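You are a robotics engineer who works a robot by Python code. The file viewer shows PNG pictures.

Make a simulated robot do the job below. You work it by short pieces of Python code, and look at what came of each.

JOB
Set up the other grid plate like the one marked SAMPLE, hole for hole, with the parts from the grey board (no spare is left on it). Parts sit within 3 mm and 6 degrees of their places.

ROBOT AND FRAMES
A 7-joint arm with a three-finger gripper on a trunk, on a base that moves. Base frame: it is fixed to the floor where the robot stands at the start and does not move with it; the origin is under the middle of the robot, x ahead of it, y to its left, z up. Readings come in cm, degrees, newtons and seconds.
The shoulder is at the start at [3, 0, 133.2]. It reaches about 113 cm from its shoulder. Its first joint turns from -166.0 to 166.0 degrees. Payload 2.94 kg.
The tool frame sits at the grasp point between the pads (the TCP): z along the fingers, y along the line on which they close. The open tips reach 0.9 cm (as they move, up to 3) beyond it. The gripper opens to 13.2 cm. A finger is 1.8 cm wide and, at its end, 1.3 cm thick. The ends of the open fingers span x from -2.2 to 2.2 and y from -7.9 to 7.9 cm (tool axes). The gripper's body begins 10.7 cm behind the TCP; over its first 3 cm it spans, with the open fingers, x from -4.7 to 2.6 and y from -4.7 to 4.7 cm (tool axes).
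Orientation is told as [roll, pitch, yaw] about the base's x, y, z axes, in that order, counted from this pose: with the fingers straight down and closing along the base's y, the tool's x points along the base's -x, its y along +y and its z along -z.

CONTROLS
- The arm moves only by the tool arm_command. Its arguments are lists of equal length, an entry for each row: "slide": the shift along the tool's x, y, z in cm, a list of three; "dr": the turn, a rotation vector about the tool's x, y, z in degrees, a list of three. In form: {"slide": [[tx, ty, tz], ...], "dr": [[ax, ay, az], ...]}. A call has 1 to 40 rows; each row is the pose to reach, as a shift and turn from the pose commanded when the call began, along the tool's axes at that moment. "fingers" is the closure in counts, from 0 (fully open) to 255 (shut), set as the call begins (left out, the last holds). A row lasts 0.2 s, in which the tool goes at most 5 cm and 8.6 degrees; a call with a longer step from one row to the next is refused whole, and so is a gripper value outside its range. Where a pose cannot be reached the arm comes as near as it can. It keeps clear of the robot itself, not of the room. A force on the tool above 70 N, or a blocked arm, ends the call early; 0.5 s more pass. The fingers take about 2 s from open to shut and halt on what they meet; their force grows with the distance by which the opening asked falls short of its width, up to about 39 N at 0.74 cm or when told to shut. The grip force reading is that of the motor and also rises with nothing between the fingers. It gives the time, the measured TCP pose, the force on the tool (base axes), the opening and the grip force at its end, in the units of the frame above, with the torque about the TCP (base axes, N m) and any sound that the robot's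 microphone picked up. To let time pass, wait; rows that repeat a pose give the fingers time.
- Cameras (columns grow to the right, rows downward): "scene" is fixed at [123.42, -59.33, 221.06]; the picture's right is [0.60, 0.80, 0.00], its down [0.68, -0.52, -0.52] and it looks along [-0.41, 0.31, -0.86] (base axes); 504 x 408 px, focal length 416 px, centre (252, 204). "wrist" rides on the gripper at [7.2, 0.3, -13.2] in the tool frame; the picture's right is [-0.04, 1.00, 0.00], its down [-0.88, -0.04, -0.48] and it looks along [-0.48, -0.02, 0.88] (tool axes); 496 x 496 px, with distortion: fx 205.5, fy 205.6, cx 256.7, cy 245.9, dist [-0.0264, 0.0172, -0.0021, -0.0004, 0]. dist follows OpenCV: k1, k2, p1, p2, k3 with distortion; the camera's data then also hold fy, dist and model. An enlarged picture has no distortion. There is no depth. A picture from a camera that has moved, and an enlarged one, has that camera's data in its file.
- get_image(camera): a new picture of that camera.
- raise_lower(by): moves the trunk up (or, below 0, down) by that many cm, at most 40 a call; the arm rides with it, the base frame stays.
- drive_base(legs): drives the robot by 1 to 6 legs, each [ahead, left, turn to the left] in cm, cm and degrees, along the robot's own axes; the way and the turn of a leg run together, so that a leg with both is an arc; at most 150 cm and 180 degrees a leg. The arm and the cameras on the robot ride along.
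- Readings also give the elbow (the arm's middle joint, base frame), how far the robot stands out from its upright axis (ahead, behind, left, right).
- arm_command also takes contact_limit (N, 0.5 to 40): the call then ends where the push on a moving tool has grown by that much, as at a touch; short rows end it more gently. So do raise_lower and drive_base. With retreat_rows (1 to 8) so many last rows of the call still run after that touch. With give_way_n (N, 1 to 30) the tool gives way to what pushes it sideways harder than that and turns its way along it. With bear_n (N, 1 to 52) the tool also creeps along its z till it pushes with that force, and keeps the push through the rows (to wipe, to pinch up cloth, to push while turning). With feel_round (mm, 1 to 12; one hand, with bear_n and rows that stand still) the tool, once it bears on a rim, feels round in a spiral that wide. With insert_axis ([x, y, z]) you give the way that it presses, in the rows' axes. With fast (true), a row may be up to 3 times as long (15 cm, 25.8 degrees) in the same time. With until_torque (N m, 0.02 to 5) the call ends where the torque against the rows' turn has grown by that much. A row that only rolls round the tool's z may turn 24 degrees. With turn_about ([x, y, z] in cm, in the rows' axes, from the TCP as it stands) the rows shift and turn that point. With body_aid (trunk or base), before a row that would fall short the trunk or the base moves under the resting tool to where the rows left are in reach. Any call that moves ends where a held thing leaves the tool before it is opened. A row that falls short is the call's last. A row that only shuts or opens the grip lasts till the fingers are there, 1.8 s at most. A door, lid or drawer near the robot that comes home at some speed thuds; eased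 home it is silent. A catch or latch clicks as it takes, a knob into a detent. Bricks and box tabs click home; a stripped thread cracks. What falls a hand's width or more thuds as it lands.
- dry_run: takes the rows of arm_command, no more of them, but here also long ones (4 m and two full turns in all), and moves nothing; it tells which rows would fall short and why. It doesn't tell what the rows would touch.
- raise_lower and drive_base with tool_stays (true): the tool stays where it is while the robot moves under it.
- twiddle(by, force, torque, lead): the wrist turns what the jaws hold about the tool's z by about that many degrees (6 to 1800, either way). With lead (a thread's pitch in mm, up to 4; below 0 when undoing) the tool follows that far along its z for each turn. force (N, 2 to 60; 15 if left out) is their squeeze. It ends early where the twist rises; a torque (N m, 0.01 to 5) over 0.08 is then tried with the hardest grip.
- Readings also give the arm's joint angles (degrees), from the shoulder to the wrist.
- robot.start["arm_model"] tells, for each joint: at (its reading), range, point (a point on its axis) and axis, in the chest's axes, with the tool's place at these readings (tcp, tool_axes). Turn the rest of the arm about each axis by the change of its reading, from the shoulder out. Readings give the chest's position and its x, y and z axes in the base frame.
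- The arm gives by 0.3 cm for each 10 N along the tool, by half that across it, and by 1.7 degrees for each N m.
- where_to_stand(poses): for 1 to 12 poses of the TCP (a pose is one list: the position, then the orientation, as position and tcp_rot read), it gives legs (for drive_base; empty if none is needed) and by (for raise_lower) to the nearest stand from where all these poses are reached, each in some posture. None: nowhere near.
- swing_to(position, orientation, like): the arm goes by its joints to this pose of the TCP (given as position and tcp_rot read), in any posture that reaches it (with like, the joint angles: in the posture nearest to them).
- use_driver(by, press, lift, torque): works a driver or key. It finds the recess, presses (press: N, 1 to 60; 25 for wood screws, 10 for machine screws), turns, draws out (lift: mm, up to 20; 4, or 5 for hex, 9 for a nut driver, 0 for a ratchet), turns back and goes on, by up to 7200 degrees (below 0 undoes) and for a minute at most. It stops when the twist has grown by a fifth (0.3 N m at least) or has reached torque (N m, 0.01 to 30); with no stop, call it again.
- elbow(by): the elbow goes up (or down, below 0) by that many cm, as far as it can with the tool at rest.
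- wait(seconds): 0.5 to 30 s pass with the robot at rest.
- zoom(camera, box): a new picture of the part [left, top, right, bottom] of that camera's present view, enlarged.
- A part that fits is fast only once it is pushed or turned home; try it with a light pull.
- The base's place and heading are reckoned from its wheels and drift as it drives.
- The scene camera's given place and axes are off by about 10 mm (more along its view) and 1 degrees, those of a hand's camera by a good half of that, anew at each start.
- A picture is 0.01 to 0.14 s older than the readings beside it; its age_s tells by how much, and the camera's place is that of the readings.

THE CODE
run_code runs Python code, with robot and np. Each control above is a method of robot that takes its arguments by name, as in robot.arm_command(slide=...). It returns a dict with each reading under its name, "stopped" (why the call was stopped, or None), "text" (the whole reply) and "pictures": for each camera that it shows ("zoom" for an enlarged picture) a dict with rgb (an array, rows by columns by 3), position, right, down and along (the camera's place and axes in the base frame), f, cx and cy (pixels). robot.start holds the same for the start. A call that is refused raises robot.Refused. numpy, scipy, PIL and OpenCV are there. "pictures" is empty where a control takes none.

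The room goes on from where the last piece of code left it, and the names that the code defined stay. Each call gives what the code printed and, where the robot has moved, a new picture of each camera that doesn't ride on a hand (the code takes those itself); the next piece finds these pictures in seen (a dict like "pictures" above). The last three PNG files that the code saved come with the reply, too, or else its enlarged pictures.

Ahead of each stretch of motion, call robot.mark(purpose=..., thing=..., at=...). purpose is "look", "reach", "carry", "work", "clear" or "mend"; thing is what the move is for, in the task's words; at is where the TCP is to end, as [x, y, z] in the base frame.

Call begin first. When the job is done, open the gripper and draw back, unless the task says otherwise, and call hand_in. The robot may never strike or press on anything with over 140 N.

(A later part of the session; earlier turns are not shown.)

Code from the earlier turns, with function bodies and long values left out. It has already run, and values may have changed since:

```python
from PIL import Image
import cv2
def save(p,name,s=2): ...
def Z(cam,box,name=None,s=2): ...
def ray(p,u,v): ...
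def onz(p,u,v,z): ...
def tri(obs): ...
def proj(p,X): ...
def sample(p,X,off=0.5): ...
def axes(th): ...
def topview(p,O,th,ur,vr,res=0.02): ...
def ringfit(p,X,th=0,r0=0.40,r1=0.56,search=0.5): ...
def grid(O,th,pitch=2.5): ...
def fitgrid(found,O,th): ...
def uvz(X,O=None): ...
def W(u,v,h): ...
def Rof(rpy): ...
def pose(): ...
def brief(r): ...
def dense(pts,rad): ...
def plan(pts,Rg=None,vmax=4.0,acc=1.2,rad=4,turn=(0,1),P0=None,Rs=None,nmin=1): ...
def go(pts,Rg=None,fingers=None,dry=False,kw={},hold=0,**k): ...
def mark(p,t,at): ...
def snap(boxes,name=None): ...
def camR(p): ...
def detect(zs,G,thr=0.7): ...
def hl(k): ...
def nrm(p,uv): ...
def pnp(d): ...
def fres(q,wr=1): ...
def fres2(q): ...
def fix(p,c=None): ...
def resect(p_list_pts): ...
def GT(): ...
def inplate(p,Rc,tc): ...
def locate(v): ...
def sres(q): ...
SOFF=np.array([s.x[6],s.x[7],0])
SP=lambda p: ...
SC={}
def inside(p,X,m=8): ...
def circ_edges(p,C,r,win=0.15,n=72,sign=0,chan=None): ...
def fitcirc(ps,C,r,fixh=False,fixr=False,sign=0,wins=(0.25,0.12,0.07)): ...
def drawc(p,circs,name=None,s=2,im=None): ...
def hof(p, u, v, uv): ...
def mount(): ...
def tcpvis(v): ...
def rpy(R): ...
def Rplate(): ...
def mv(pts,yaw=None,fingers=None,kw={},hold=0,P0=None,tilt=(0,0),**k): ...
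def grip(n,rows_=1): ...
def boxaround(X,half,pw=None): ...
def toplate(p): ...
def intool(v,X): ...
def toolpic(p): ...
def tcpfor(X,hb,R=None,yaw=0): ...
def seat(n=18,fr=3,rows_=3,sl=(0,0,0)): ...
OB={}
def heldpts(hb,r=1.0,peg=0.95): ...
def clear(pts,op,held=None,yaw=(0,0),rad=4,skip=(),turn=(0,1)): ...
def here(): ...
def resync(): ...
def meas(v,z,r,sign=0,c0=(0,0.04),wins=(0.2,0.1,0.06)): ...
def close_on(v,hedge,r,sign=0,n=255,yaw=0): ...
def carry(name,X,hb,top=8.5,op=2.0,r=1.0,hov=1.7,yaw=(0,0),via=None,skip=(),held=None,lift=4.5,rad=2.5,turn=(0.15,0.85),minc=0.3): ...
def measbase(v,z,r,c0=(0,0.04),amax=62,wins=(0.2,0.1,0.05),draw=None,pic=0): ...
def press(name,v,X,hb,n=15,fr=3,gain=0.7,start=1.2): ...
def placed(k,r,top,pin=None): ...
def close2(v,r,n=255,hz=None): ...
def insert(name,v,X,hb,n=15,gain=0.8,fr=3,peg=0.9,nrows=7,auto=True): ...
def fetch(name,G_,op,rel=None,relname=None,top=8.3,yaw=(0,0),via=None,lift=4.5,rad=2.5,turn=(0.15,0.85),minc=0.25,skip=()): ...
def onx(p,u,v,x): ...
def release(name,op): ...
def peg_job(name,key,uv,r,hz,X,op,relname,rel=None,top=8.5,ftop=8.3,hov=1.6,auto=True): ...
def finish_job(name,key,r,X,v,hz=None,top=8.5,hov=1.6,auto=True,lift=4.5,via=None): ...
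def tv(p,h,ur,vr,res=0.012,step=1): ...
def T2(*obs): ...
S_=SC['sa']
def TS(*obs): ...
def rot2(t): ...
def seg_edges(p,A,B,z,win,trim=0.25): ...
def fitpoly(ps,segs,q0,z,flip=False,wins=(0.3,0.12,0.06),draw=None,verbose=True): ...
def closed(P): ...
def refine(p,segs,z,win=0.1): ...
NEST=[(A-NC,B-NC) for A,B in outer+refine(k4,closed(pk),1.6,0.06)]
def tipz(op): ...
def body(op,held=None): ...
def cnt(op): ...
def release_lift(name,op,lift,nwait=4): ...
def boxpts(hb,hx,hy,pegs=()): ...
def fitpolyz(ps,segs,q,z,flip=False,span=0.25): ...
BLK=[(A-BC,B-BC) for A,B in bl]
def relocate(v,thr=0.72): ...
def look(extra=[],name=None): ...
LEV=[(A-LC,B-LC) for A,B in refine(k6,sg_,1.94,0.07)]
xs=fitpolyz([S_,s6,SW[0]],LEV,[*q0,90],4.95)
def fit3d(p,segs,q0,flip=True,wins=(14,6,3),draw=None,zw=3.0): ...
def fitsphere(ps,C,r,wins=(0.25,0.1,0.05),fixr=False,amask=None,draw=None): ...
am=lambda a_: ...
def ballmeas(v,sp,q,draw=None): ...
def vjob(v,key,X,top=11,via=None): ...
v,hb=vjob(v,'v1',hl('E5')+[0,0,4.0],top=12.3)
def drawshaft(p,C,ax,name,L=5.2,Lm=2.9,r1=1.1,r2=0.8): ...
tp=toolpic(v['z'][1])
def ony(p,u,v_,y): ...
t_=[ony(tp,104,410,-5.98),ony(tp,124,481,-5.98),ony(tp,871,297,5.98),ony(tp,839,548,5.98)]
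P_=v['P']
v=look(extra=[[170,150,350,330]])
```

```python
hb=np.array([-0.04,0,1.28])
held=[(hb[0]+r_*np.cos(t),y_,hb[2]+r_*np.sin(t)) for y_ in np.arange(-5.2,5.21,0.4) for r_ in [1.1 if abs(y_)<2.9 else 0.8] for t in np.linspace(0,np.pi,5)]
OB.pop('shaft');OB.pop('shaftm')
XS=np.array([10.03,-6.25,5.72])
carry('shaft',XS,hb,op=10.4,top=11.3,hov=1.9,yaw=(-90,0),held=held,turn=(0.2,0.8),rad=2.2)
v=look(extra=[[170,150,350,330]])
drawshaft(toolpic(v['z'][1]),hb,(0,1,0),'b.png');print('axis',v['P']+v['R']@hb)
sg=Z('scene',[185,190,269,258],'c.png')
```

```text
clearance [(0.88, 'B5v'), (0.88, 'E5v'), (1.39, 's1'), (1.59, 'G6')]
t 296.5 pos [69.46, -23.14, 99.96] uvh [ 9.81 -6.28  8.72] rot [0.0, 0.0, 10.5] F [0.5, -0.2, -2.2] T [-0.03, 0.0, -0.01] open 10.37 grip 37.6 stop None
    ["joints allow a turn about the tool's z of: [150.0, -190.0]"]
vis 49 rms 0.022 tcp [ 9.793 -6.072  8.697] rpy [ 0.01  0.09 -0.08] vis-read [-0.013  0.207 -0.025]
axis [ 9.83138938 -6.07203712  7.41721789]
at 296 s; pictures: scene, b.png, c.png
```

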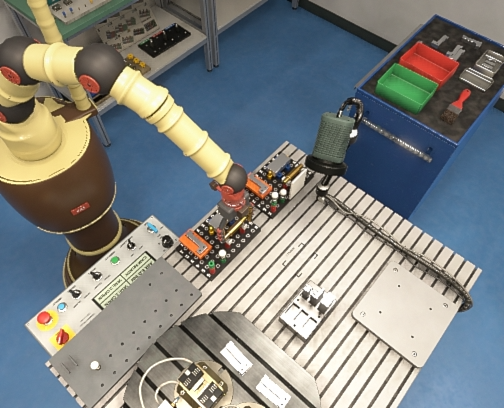

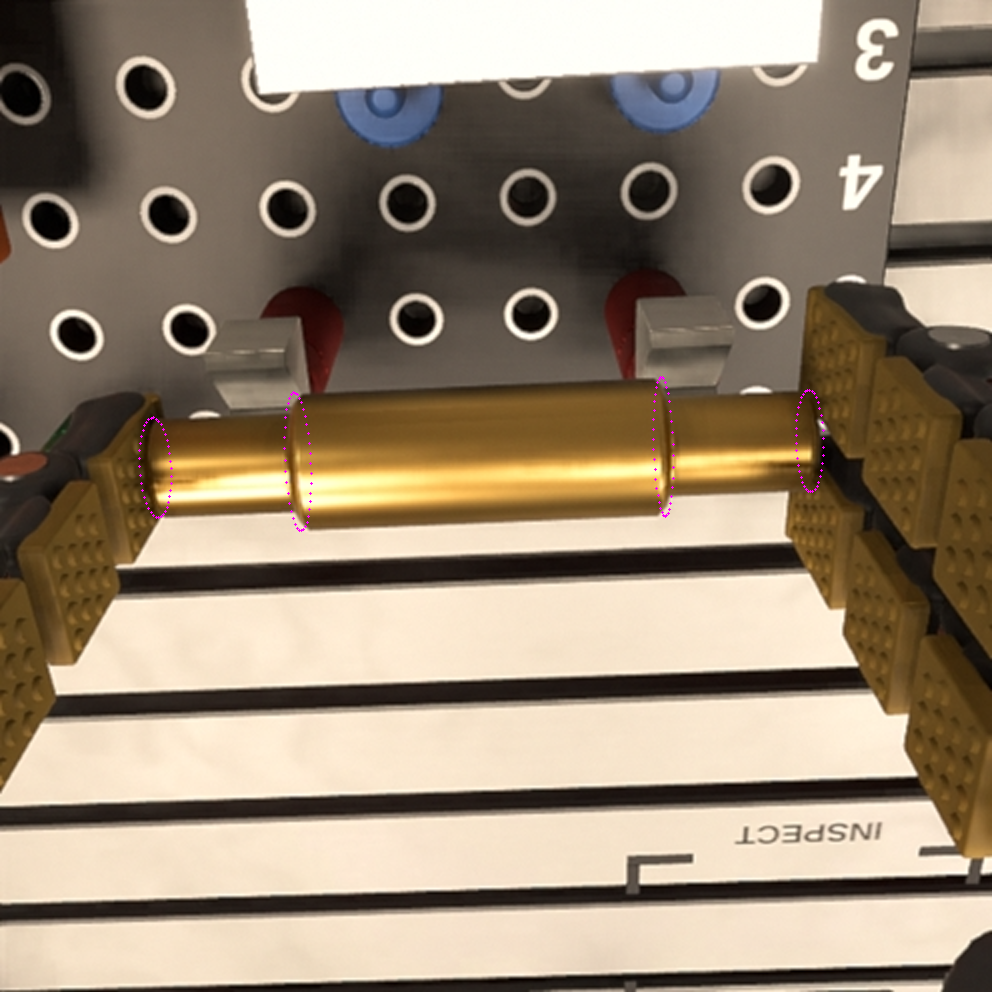

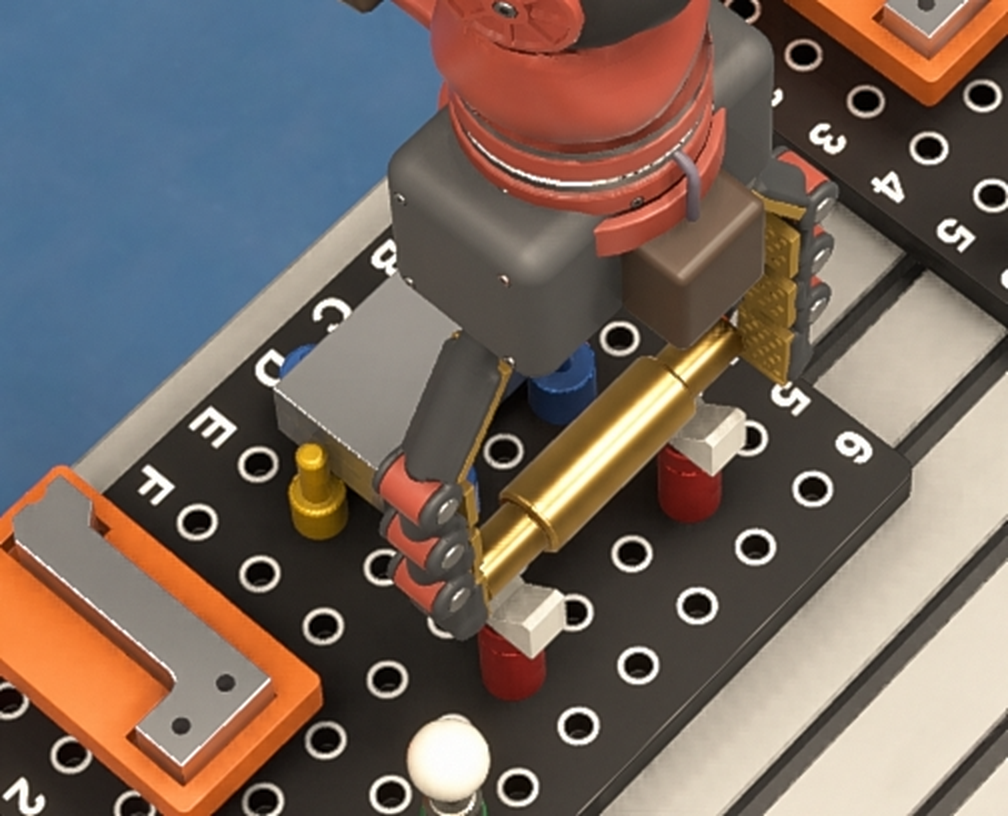

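```python
pp=v['p'][1];cs=[onz(pp,a_/2,b_/2,5.76).round(2) for a_,b_ in((206,352),(293,348),(648,330),(733,326))];print(cs)
XS=np.array([10.02,-6.25,5.72])
v=insert('shaft',v,XS,hb,n=7,auto=False,nrows=10,gain=0.85)
v['z'].append(Z('wrist',[170,150,350,330]));drawshaft(toolpic(v['z'][-1]),hb,(0,1,0),'b.png')
sg=Z('scene',[185,190,269,258],'c.png')
```

```text
[array([  8.5 , -10.61,   5.76]), array([ 8.5 , -9.14,  5.76]), array([ 8.47, -3.23,  5.76]), array([ 8.46, -1.83,  5.76])]
  base [ 9.831 -6.072  7.417]
t 298.7 pos [69.75, -23.16, 98.2] uvh [10.09 -6.35  6.96] rot [0.0, -0.1, 10.5] F [-0.3, -1.0, 3.7] T [-0.04, 0.03, -0.02] open 10.43 grip 37.3 stop None
    ['mean force: [0.04, -0.36, 0.27]', "joints allow a turn about the tool's z of: [150.0, -190.0]"]
vis 30 rms 0.023 tcp [10.072 -6.273  7.015] rpy [-0.02 -0.01 -0.1 ] vis-read [-0.015  0.079  0.052]
  base [10.112 -6.273  5.735]
at 299 s; pictures: scene, a.png, b.png, c.png
```

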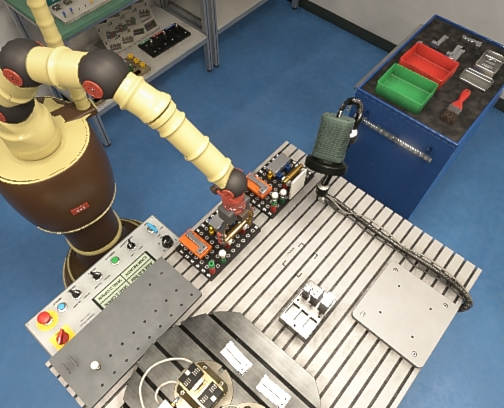

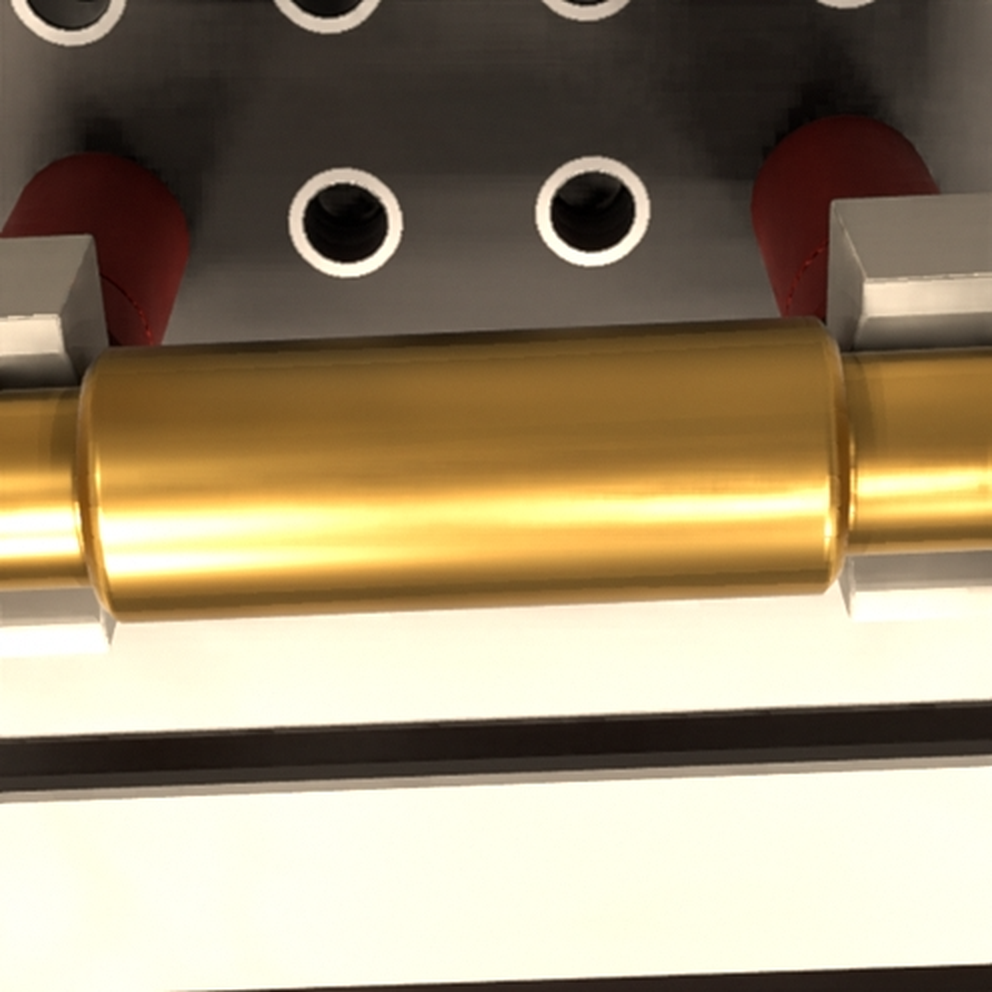

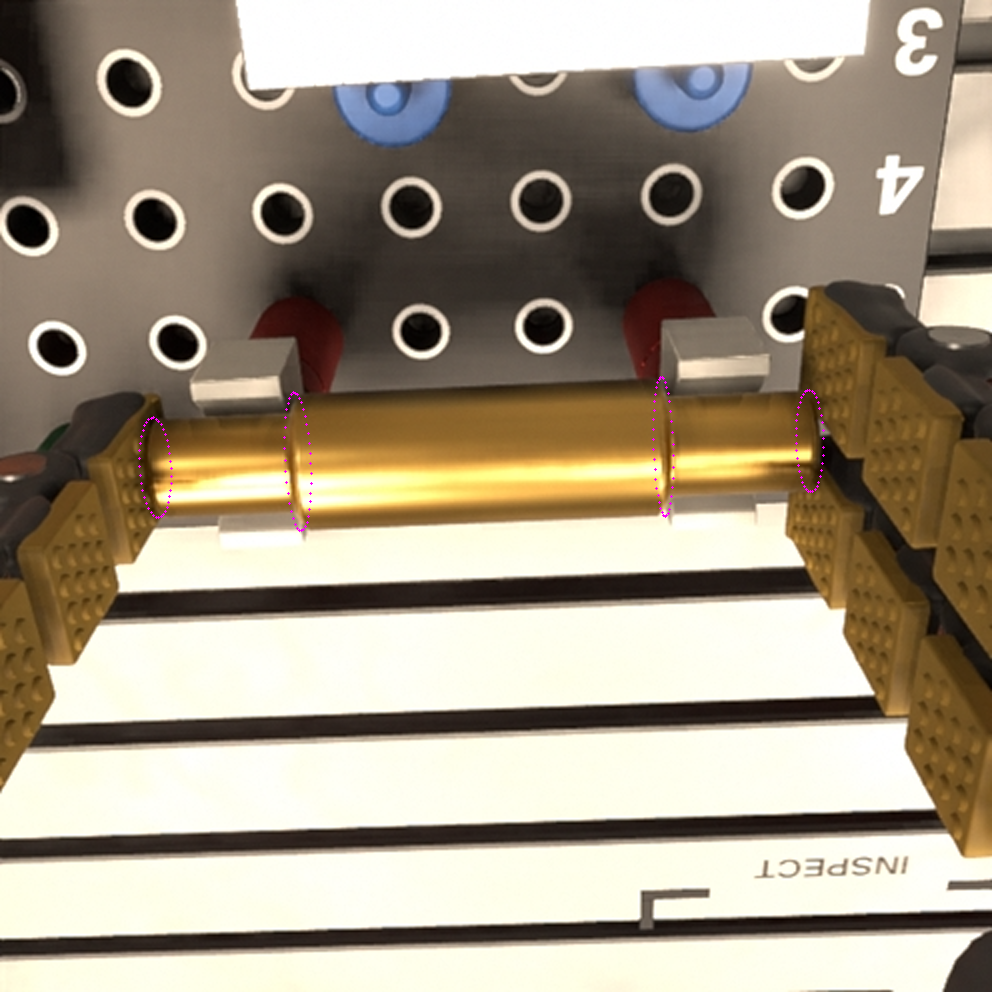

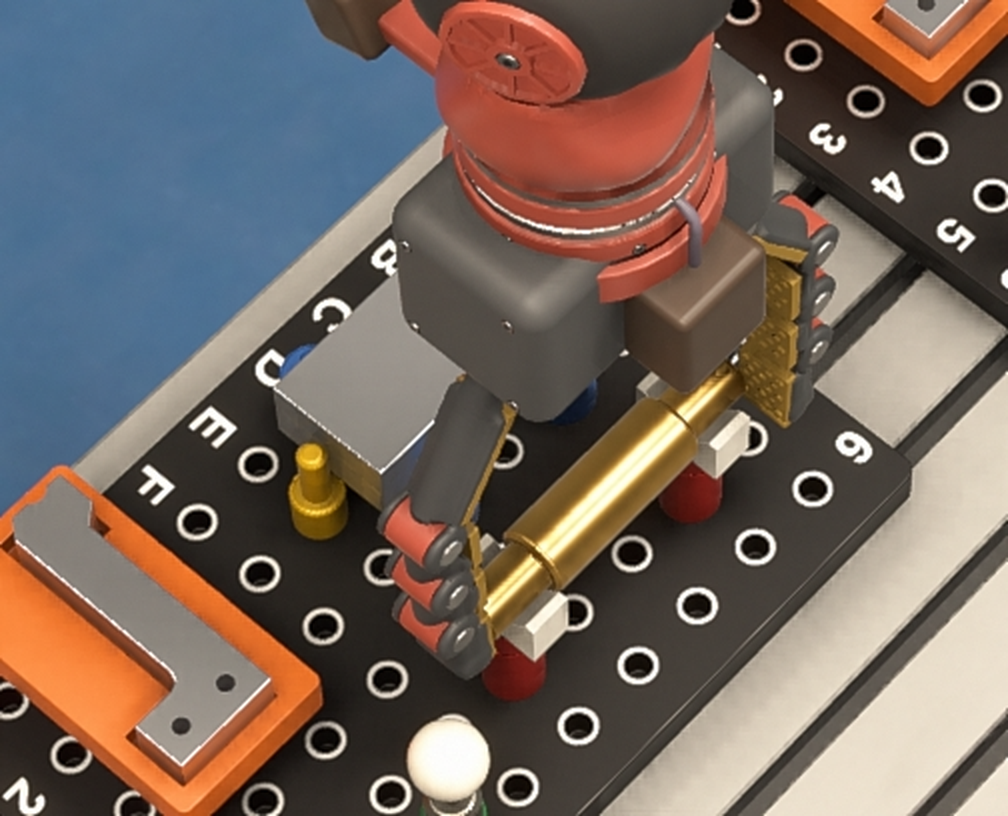

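```python
OB['shaftP']=(10.05,-6.25,1.1,5.2,6.85,0)
release_lift('shaft',11.3,4.6)
fetch('ball',[8.44,-63.14,5.5],3.6,top=12.0,lift=0.2,yaw=(0,0))
v=look(name='a.png')
tp=toolpic(v['z'][0]);z_=v['P'][2]-3.7
sp=fitsphere([tp],np.array([0,0,z_]),1.087,fixr=True,wins=(0.45,0.15,0.05));q=measbase(v,v['P'][2]-0.25,0.8,c0=sp[:2],amax=50,draw='a.png')
sg=SP(Z('scene',[175,190,275,271]));drawshaft(sg,(10,-6.25,5.75),(0,1,0),'b.png')
```

```text
t 300.6 pos [69.61, -23.19, 102.52] uvh [ 9.94 -6.36 11.28] rot [0.0, -0.1, 10.5] F [-0.7, -0.7, 0.1] T [0.0, -0.01, 0.01] open 11.3 grip 0.0 stop None
    ["joints allow a turn about the tool's z of: [150.0, -190.0]"]
vis 49 rms 0.018 tcp [10.021 -6.32  11.258] rpy [-0.05  0.03 -0.1 ] vis-read [ 0.077  0.035 -0.024]
  clearance [(0.67, 's1'), (1.39, 'shaftP'), (1.88, 'G6'), (2.48, 'B5v')]
t 305.8 pos [78.68, -79.2, 96.94] uvh [  8.64 -63.08   5.7 ] rot [0.2, 0.1, 10.6] F [0.1, 2.0, 0.6] T [-0.03, 0.02, -0.02] open 3.59 grip 0.0 stop None
    ["joints allow a turn about the tool's z of: [200.0, -140.0]"]
few holes set()
  sphere [0.106 0.007 2.025 1.087] res 0.003
  base edge in tool [0.074 0.001] res 0.000
at 306 s; pictures: scene, c.png, a.png, b.png
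```

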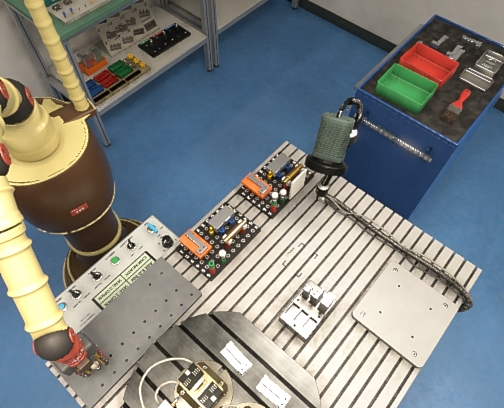

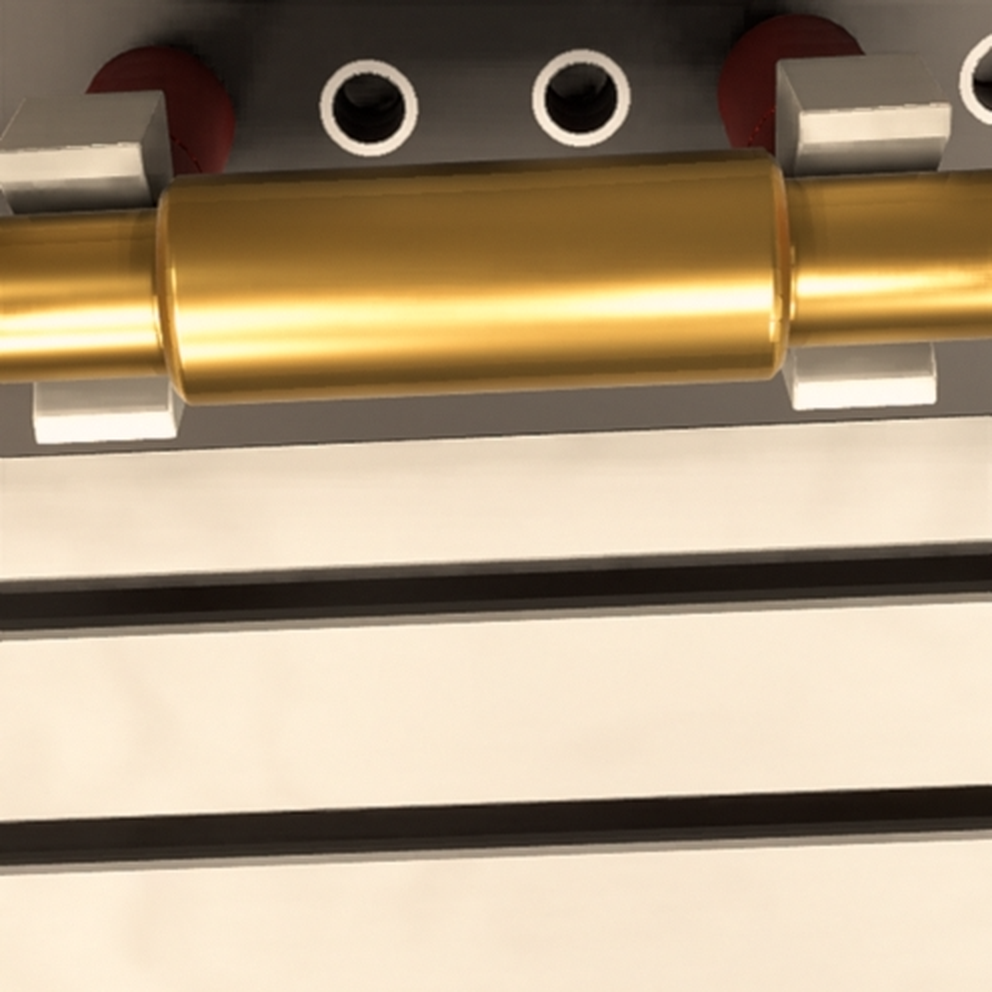

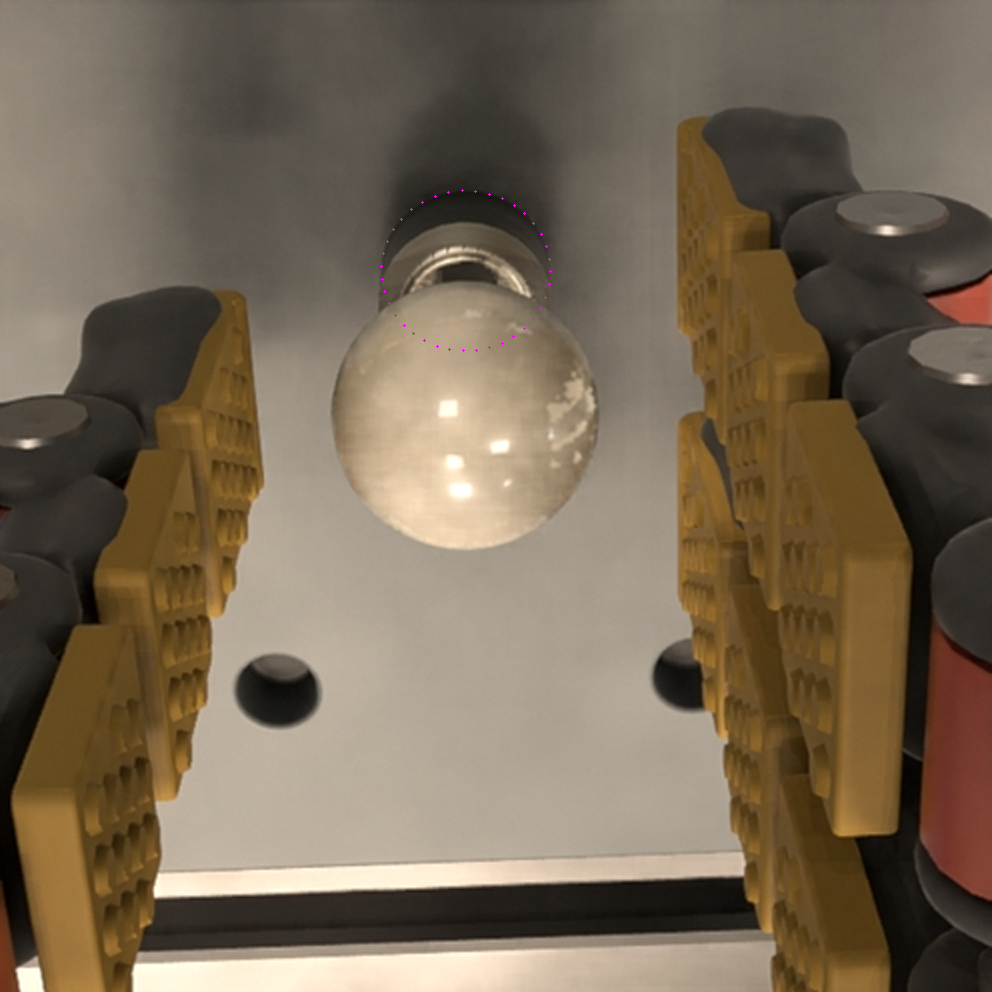

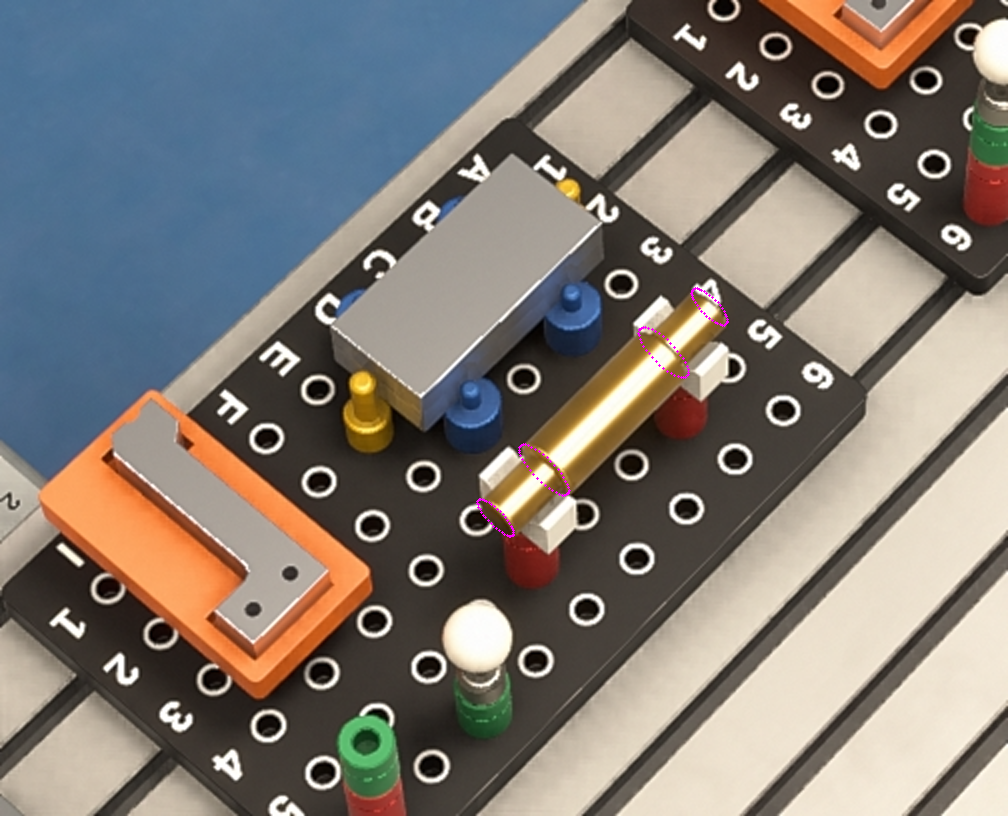

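```python
P_=v['P'];mv([P_+[-0.08,-0.03,-0.15]],fingers=255,P0=P_,hold=5)
v=look();sp=fitsphere([toolpic(v['z'][0])],np.r_[0.02,0.03,v['P'][2]-3.7],1.087,fixr=True,amask=am)
sp,q,hb=ballmeas(v,sp,sp[:2],'a.png')
OB.pop('s1')
XI=np.array([12.535,-19.965,6.5])
carry('ball',XI,hb,op=2.15,r=0.8,top=14.8,yaw=(0,0),rad=2.0)
v=look();sp,q,hb=ballmeas(v,sp,q,'b.png');print('base',v['P']+v['R']@hb)
```

```text
t 307.0 pos [78.53, -79.32, 96.84] uvh [  8.48 -63.17   5.6 ] rot [0.2, 0.1, 10.6] F [-0.1, 0.1, 0.2] T [-0.01, -0.01, -0.01] open 2.1 grip 38.5 stop None
    ['mean force: [-0.05, 0.0, -0.28]', "joints allow a turn about the tool's z of: [200.0, -140.0]"]
few holes set()
  sphere [0.048 0.033 1.904 1.087] res 0.006
  sphere [0.048 0.032 1.905 1.087] res 0.007
  base edge in tool [ 0.011 -0.009] res 0.004
  tilt deg [-0.6 -0.7]
  clearance [(0.75, 'I6'), (3.26, 'G6'), (5.64, 'leverPf'), (5.65, 'nestP')]
t 311.6 pos [74.39, -35.93, 104.59] uvh [ 12.32 -19.75  13.35] rot [0.0, 0.1, 10.5] F [1.0, 0.5, 0.3] T [0.01, 0.02, 0.0] open 2.1 grip 38.6 stop None
    ["joints allow a turn about the tool's z of: [160.0, -180.0]"]
vis 45 rms 0.022 tcp [ 12.286 -19.844  13.346] rpy [-0.08  0.21 -0.02] vis-read [-0.034 -0.09  -0.007]
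  sphere [0.047 0.026 1.901 1.087] res 0.004
  base edge in tool [ 0.001 -0.012] res 0.004
  tilt deg [-0.7 -0.6]
base [ 12.27129139 -19.86850116   7.94159653]
at 312 s; pictures: scene, a.png, b.png
```

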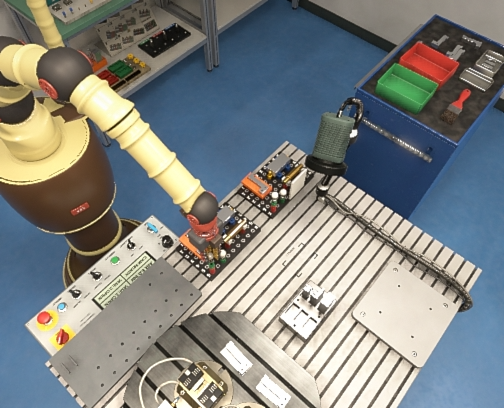

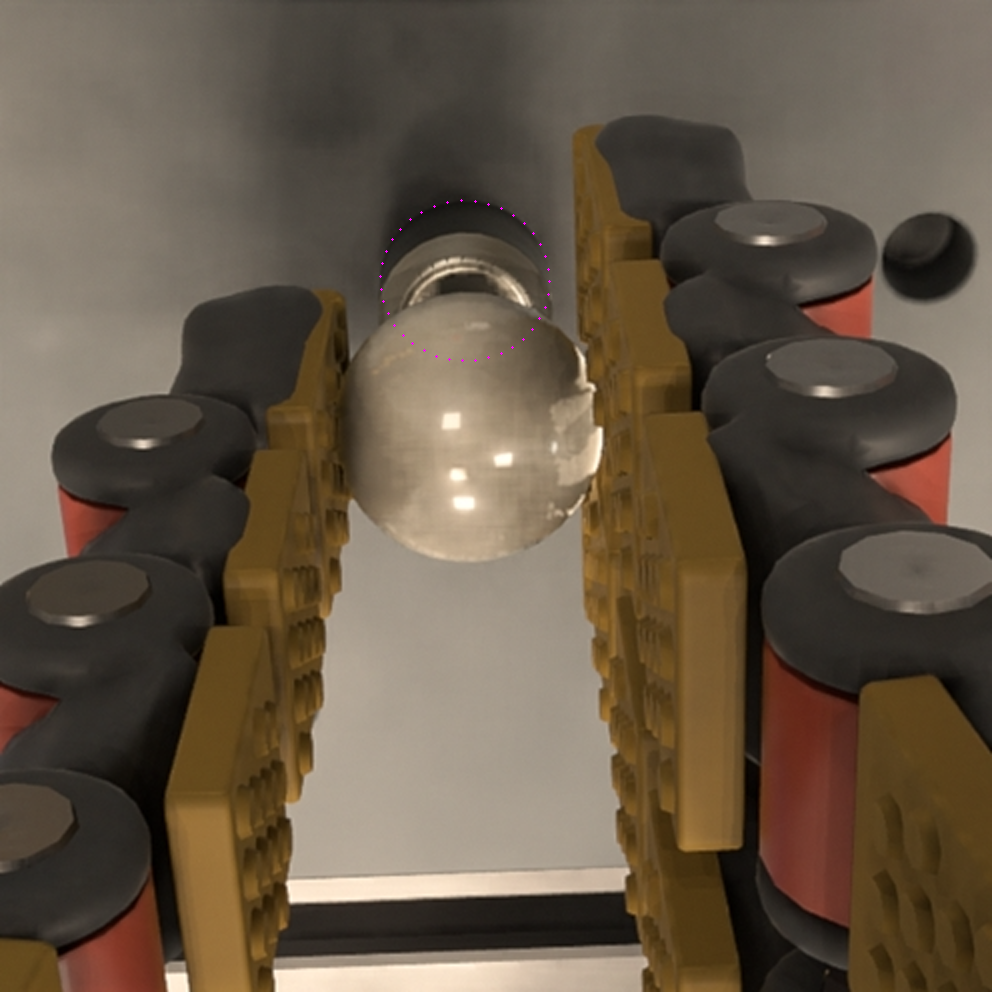

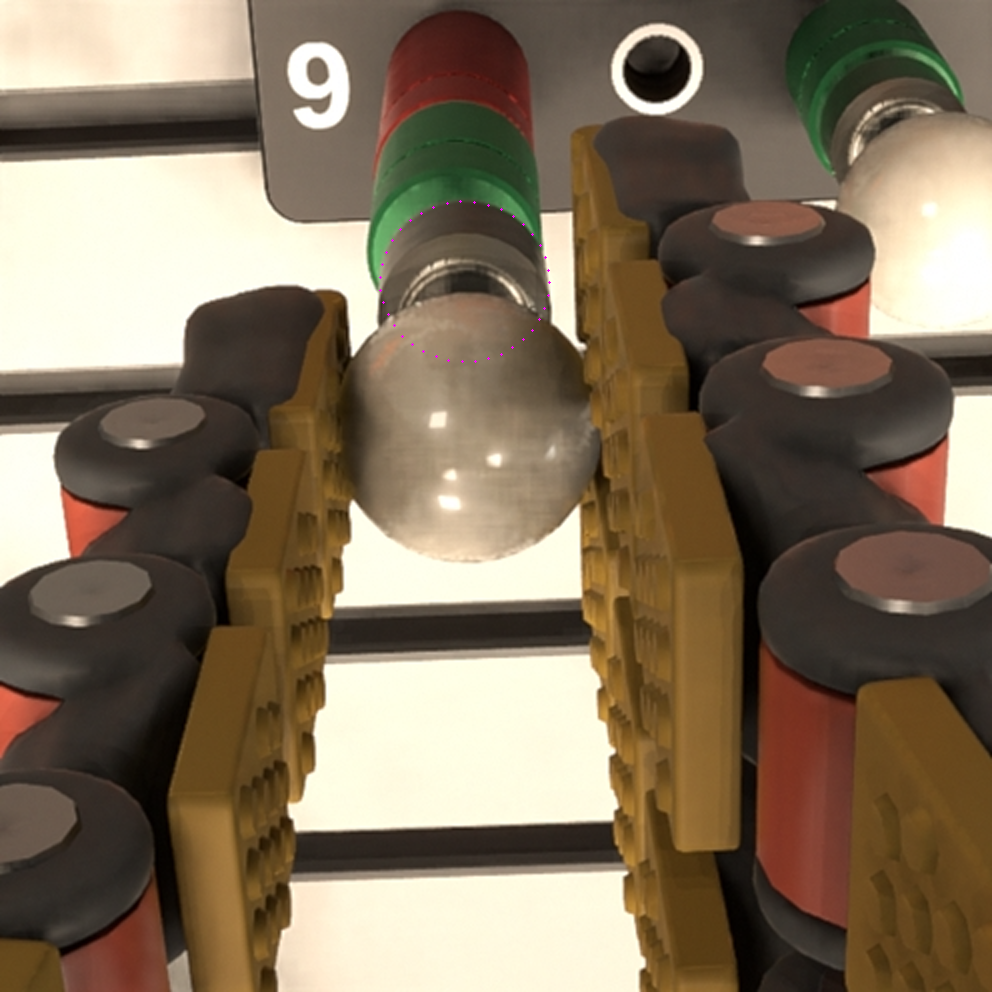

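```python
v=insert('ball',v,XI,hb,n=10,auto=False,nrows=9,gain=0.85)
sg=Z('scene',[170,215,254,283],'b.png')
```

```text
base [ 12.271 -19.869   7.942]
t 313.7 pos [74.84, -35.99, 103.19] uvh [ 12.75 -19.9   11.95] rot [0.0, 0.0, 10.5] F [-0.9, -0.3, 7.8] T [0.04, 0.01, 0.0] open 2.1 grip 38.5 stop None
    ['mean force: [-0.5, 0.06, 6.19]', "joints allow a turn about the tool's z of: [160.0, -180.0]"]
vis 38 rms 0.017 tcp [ 12.641 -19.905  11.899] rpy [ 0.01  0.09 -0.02] vis-read [-0.111 -0.01  -0.054]
  base [ 12.637 -19.922   6.495]
at 314 s; pictures: scene, a.png, b.png
```

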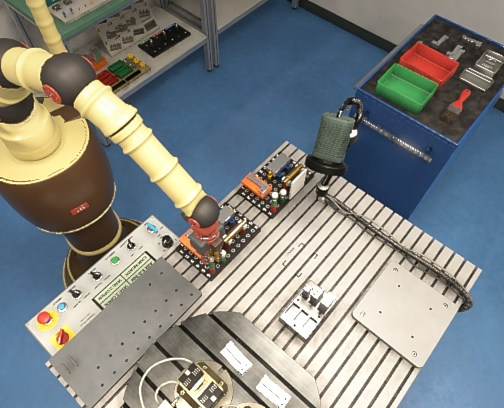

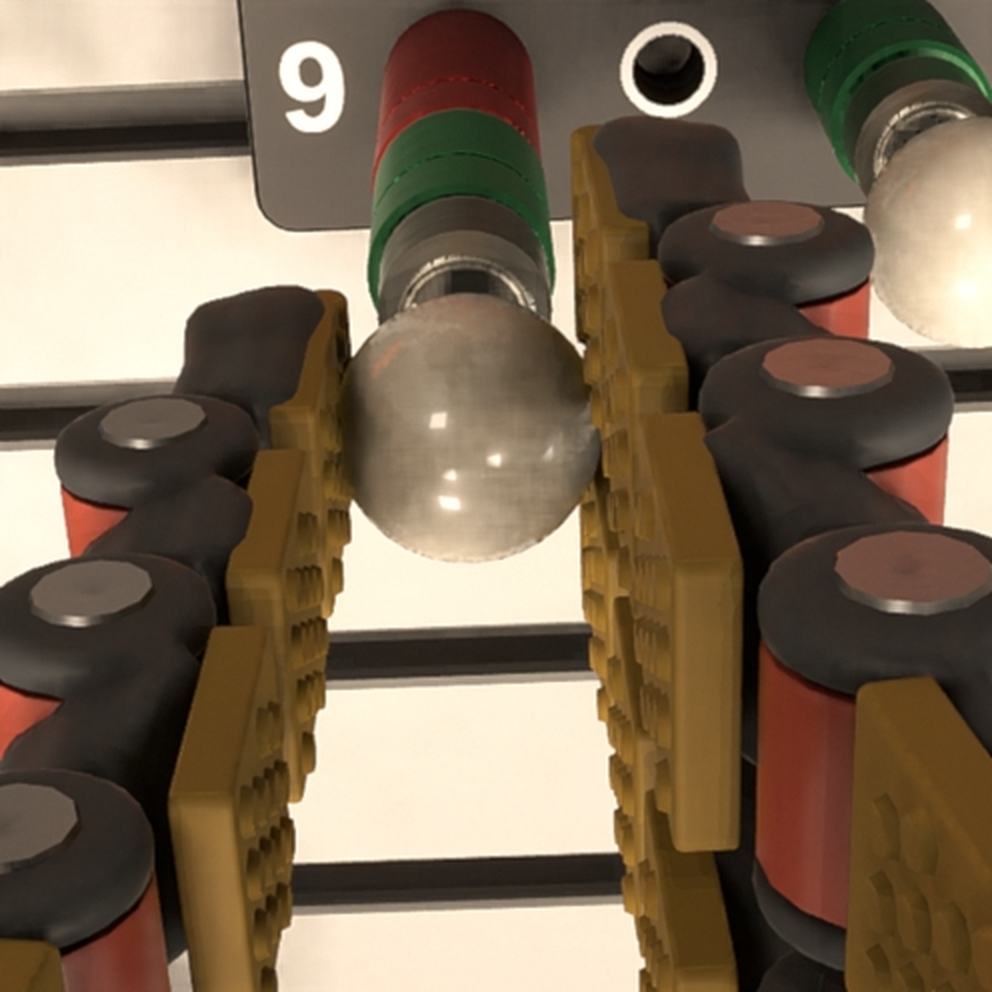

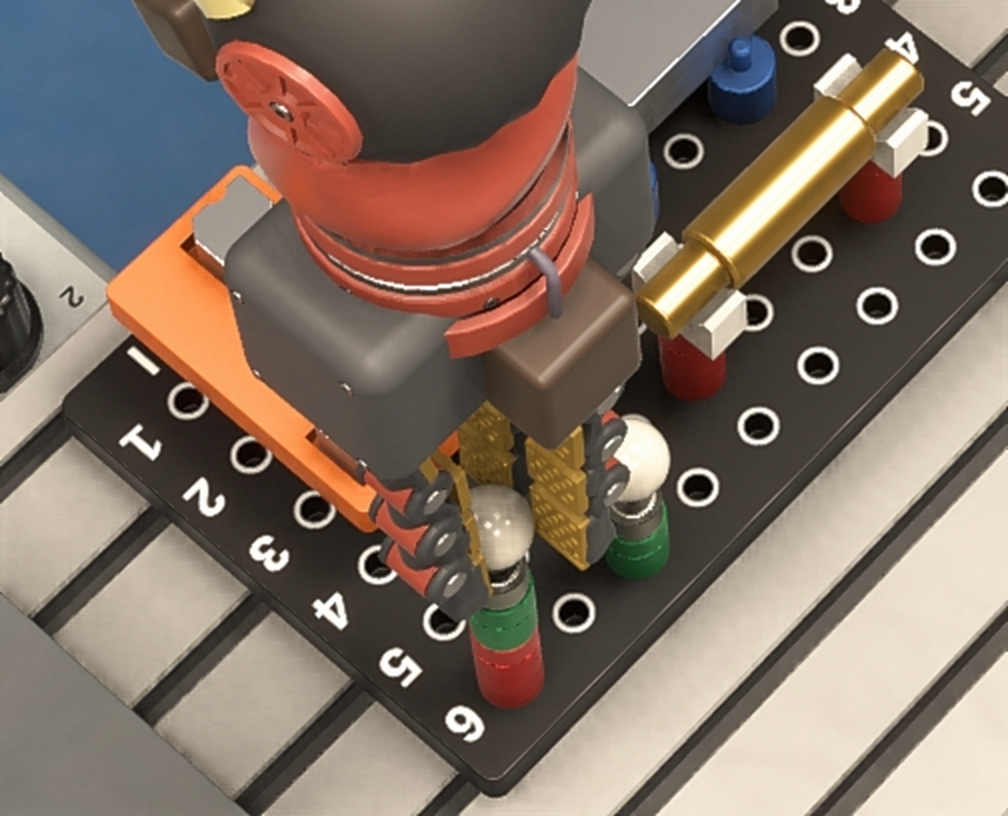

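```python
release_lift('ball',4.0,4.0)
P_=here();E_=np.array([5.0,-33.0,24.0])
mark('clear','grid plate',W(*E_))
mv([P_+[0,0,3],E_],yaw=0,P0=P_,fingers=0,rad=3)
vF=look(extra=[[(2.5,-17.5,4),50],[(2.5,-5,4),50],[(10,-6.25,5.5),45],[(12.5,-17.5,7),45]])
save(vF['w'],'a.png')
sF=SP(Z('scene',[172,196,268,274]));save(sF,'b.png')
sS=SP(Z('scene',[232,146,328,224]));save(sS,'c.png')
```

```text
t 315.6 pos [74.67, -35.98, 106.92] uvh [ 12.59 -19.85  15.68] rot [0.0, 0.0, 10.6] F [0.8, -0.1, 0.2] T [0.02, 0.03, 0.0] open 4.05 grip 0.1 stop None
    ["joints allow a turn about the tool's z of: [160.0, -180.0]"]
vis 60 rms 0.022 tcp [ 12.477 -19.898  15.669] rpy [-0.03  0.08 -0.01] vis-read [-0.11  -0.044 -0.014]
t 317.8 pos [69.61, -50.29, 115.28] uvh [  5.   -33.    24.04] rot [-0.3, 0.0, 10.7] F [-0.4, -0.5, -0.5] T [0.0, -0.01, 0.04] open 13.18 grip 0.1 stop None
    ["joints allow a turn about the tool's z of: [170.0, -170.0]"]
vis 54 rms 0.012 tcp [  4.984 -32.943  24.038] rpy [-0.2   0.1   0.07] vis-read [-0.017  0.058 -0.004]
at 318 s; pictures: scene, a.png, b.png, c.png
```

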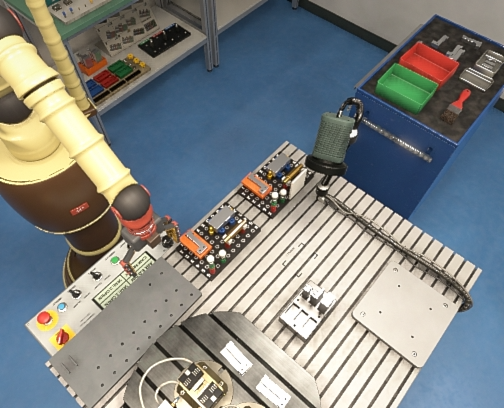

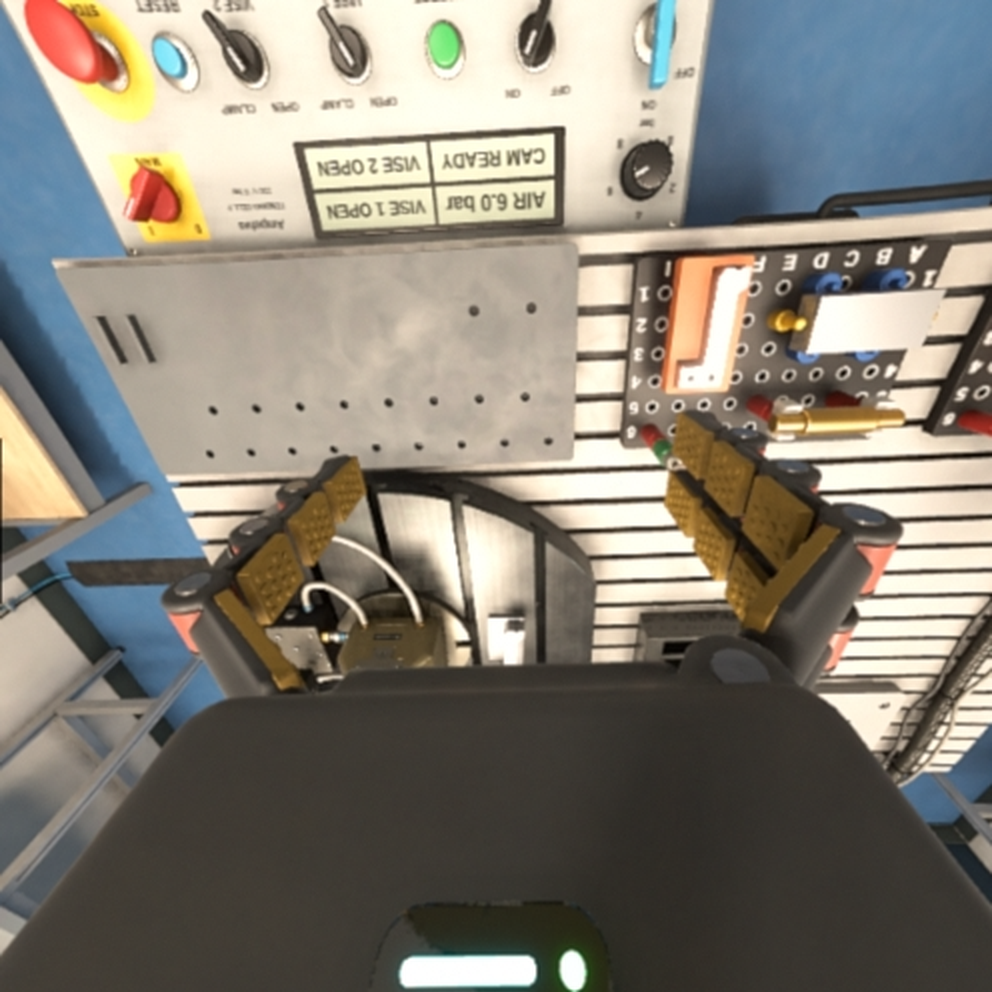

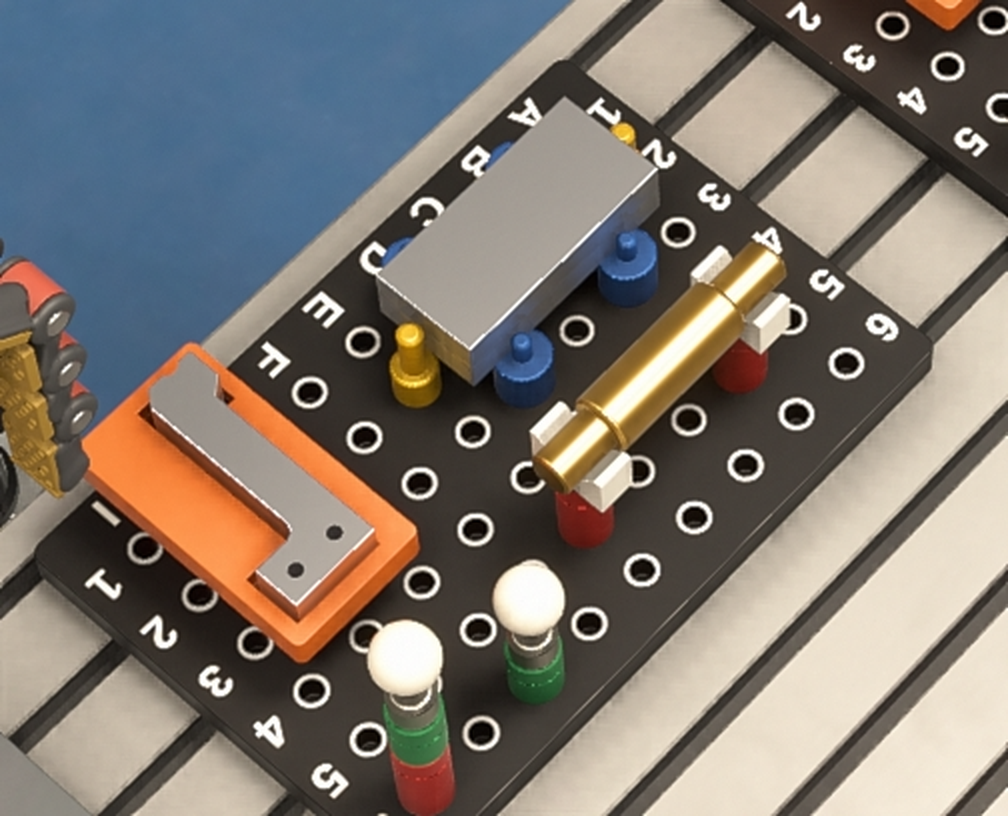

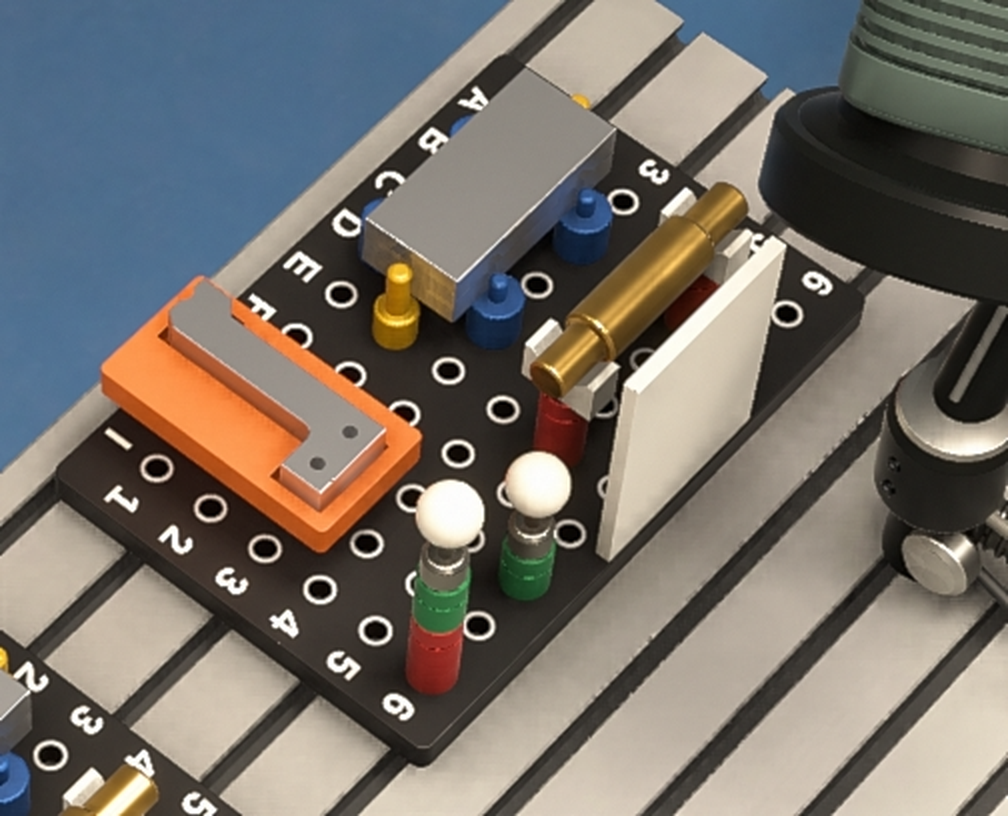

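```python
pF=vF['p']
print('nest want 2.5,-17.5,90,3.88');fitpolyz([sF,pF[1]],NEST[:4],[2.55,-17.53,90],3.88)
print('lever want',xs.round(2)-[0,31,0,0]);fitpolyz([sF,pF[1]],LEV,[2.96,-16.92,90],4.95)
print('block want 2.5,-5,0,4.4');fitpolyz([sF,pF[2]],BLK,[2.5,-5,0],4.4)
def at_h(sp,p,h): return (sp[:3]+(h-sp[2])*(sp[:3]-p['position'])/(sp[2]-p['position'][2])).round(2)
for X_ in ((12.5,-15,6.0),(12.5,-20,10.0)):
    print('ball',at_h(fitsphere([sF],np.array(X_),1.087,fixr=True),sF,X_[2]),'sample',at_h(fitsphere([sS],np.array(X_)+SOFF,1.087,fixr=True),sS,X_[2])-SOFF.round(2))
drawshaft(pF[3],(10,-6.25,5.75),(0,1,0),'a.png')
im=cv2.resize(sF['rgb'],None,fx=2,fy=2,interpolation=cv2.INTER_CUBIC)
for vv in(-2.5,-10):
    for x_,y_ in((1.5,.7),(1.5,-.7),(-1.5,.7),(-1.5,-.7)):
        x=proj(sF,np.array([10+x_,vv+y_,5.76]))*2;cv2.circle(im,(int(x[0]),int(x[1])),2,(255,0,255),-1)
drawc(sF,[(*hl(k)[:2],0.05,r_) for k,r_ in (('B3',1),('D3',1),('E2',.8),('B5',.9),('E5',.9),('G6',.9))],'b.png',im=im)
save(pF[1],'c.png')
```

```text
nest want 2.5,-17.5,90,3.88
  polyz [  2.546 -17.555  89.95    3.864] res 0.009
lever want [  2.93 -16.89  90.09   4.96]
  polyz [  3.008 -16.921  90.029   4.92 ] res 0.014
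block want 2.5,-5,0,4.4
  polyz [ 2.577 -4.999  0.228  4.504] res 0.011
  sphere [ 12.554 -14.997   6.001   1.094] res 0.005
  sphere [12.497 16.015  6.     1.098] res 0.005
ball [ 12.55 -15.     6.  ] sample [ 12.5  -14.99   6.  ]
  sphere [ 12.521 -19.974  10.      1.1  ] res 0.005
  sphere [12.492 11.019 10.     1.102] res 0.006
ball [ 12.52 -19.97  10.  ] sample [ 12.49 -19.98  10.  ]
at 318 s; pictures: a.png, b.png, c.png
```

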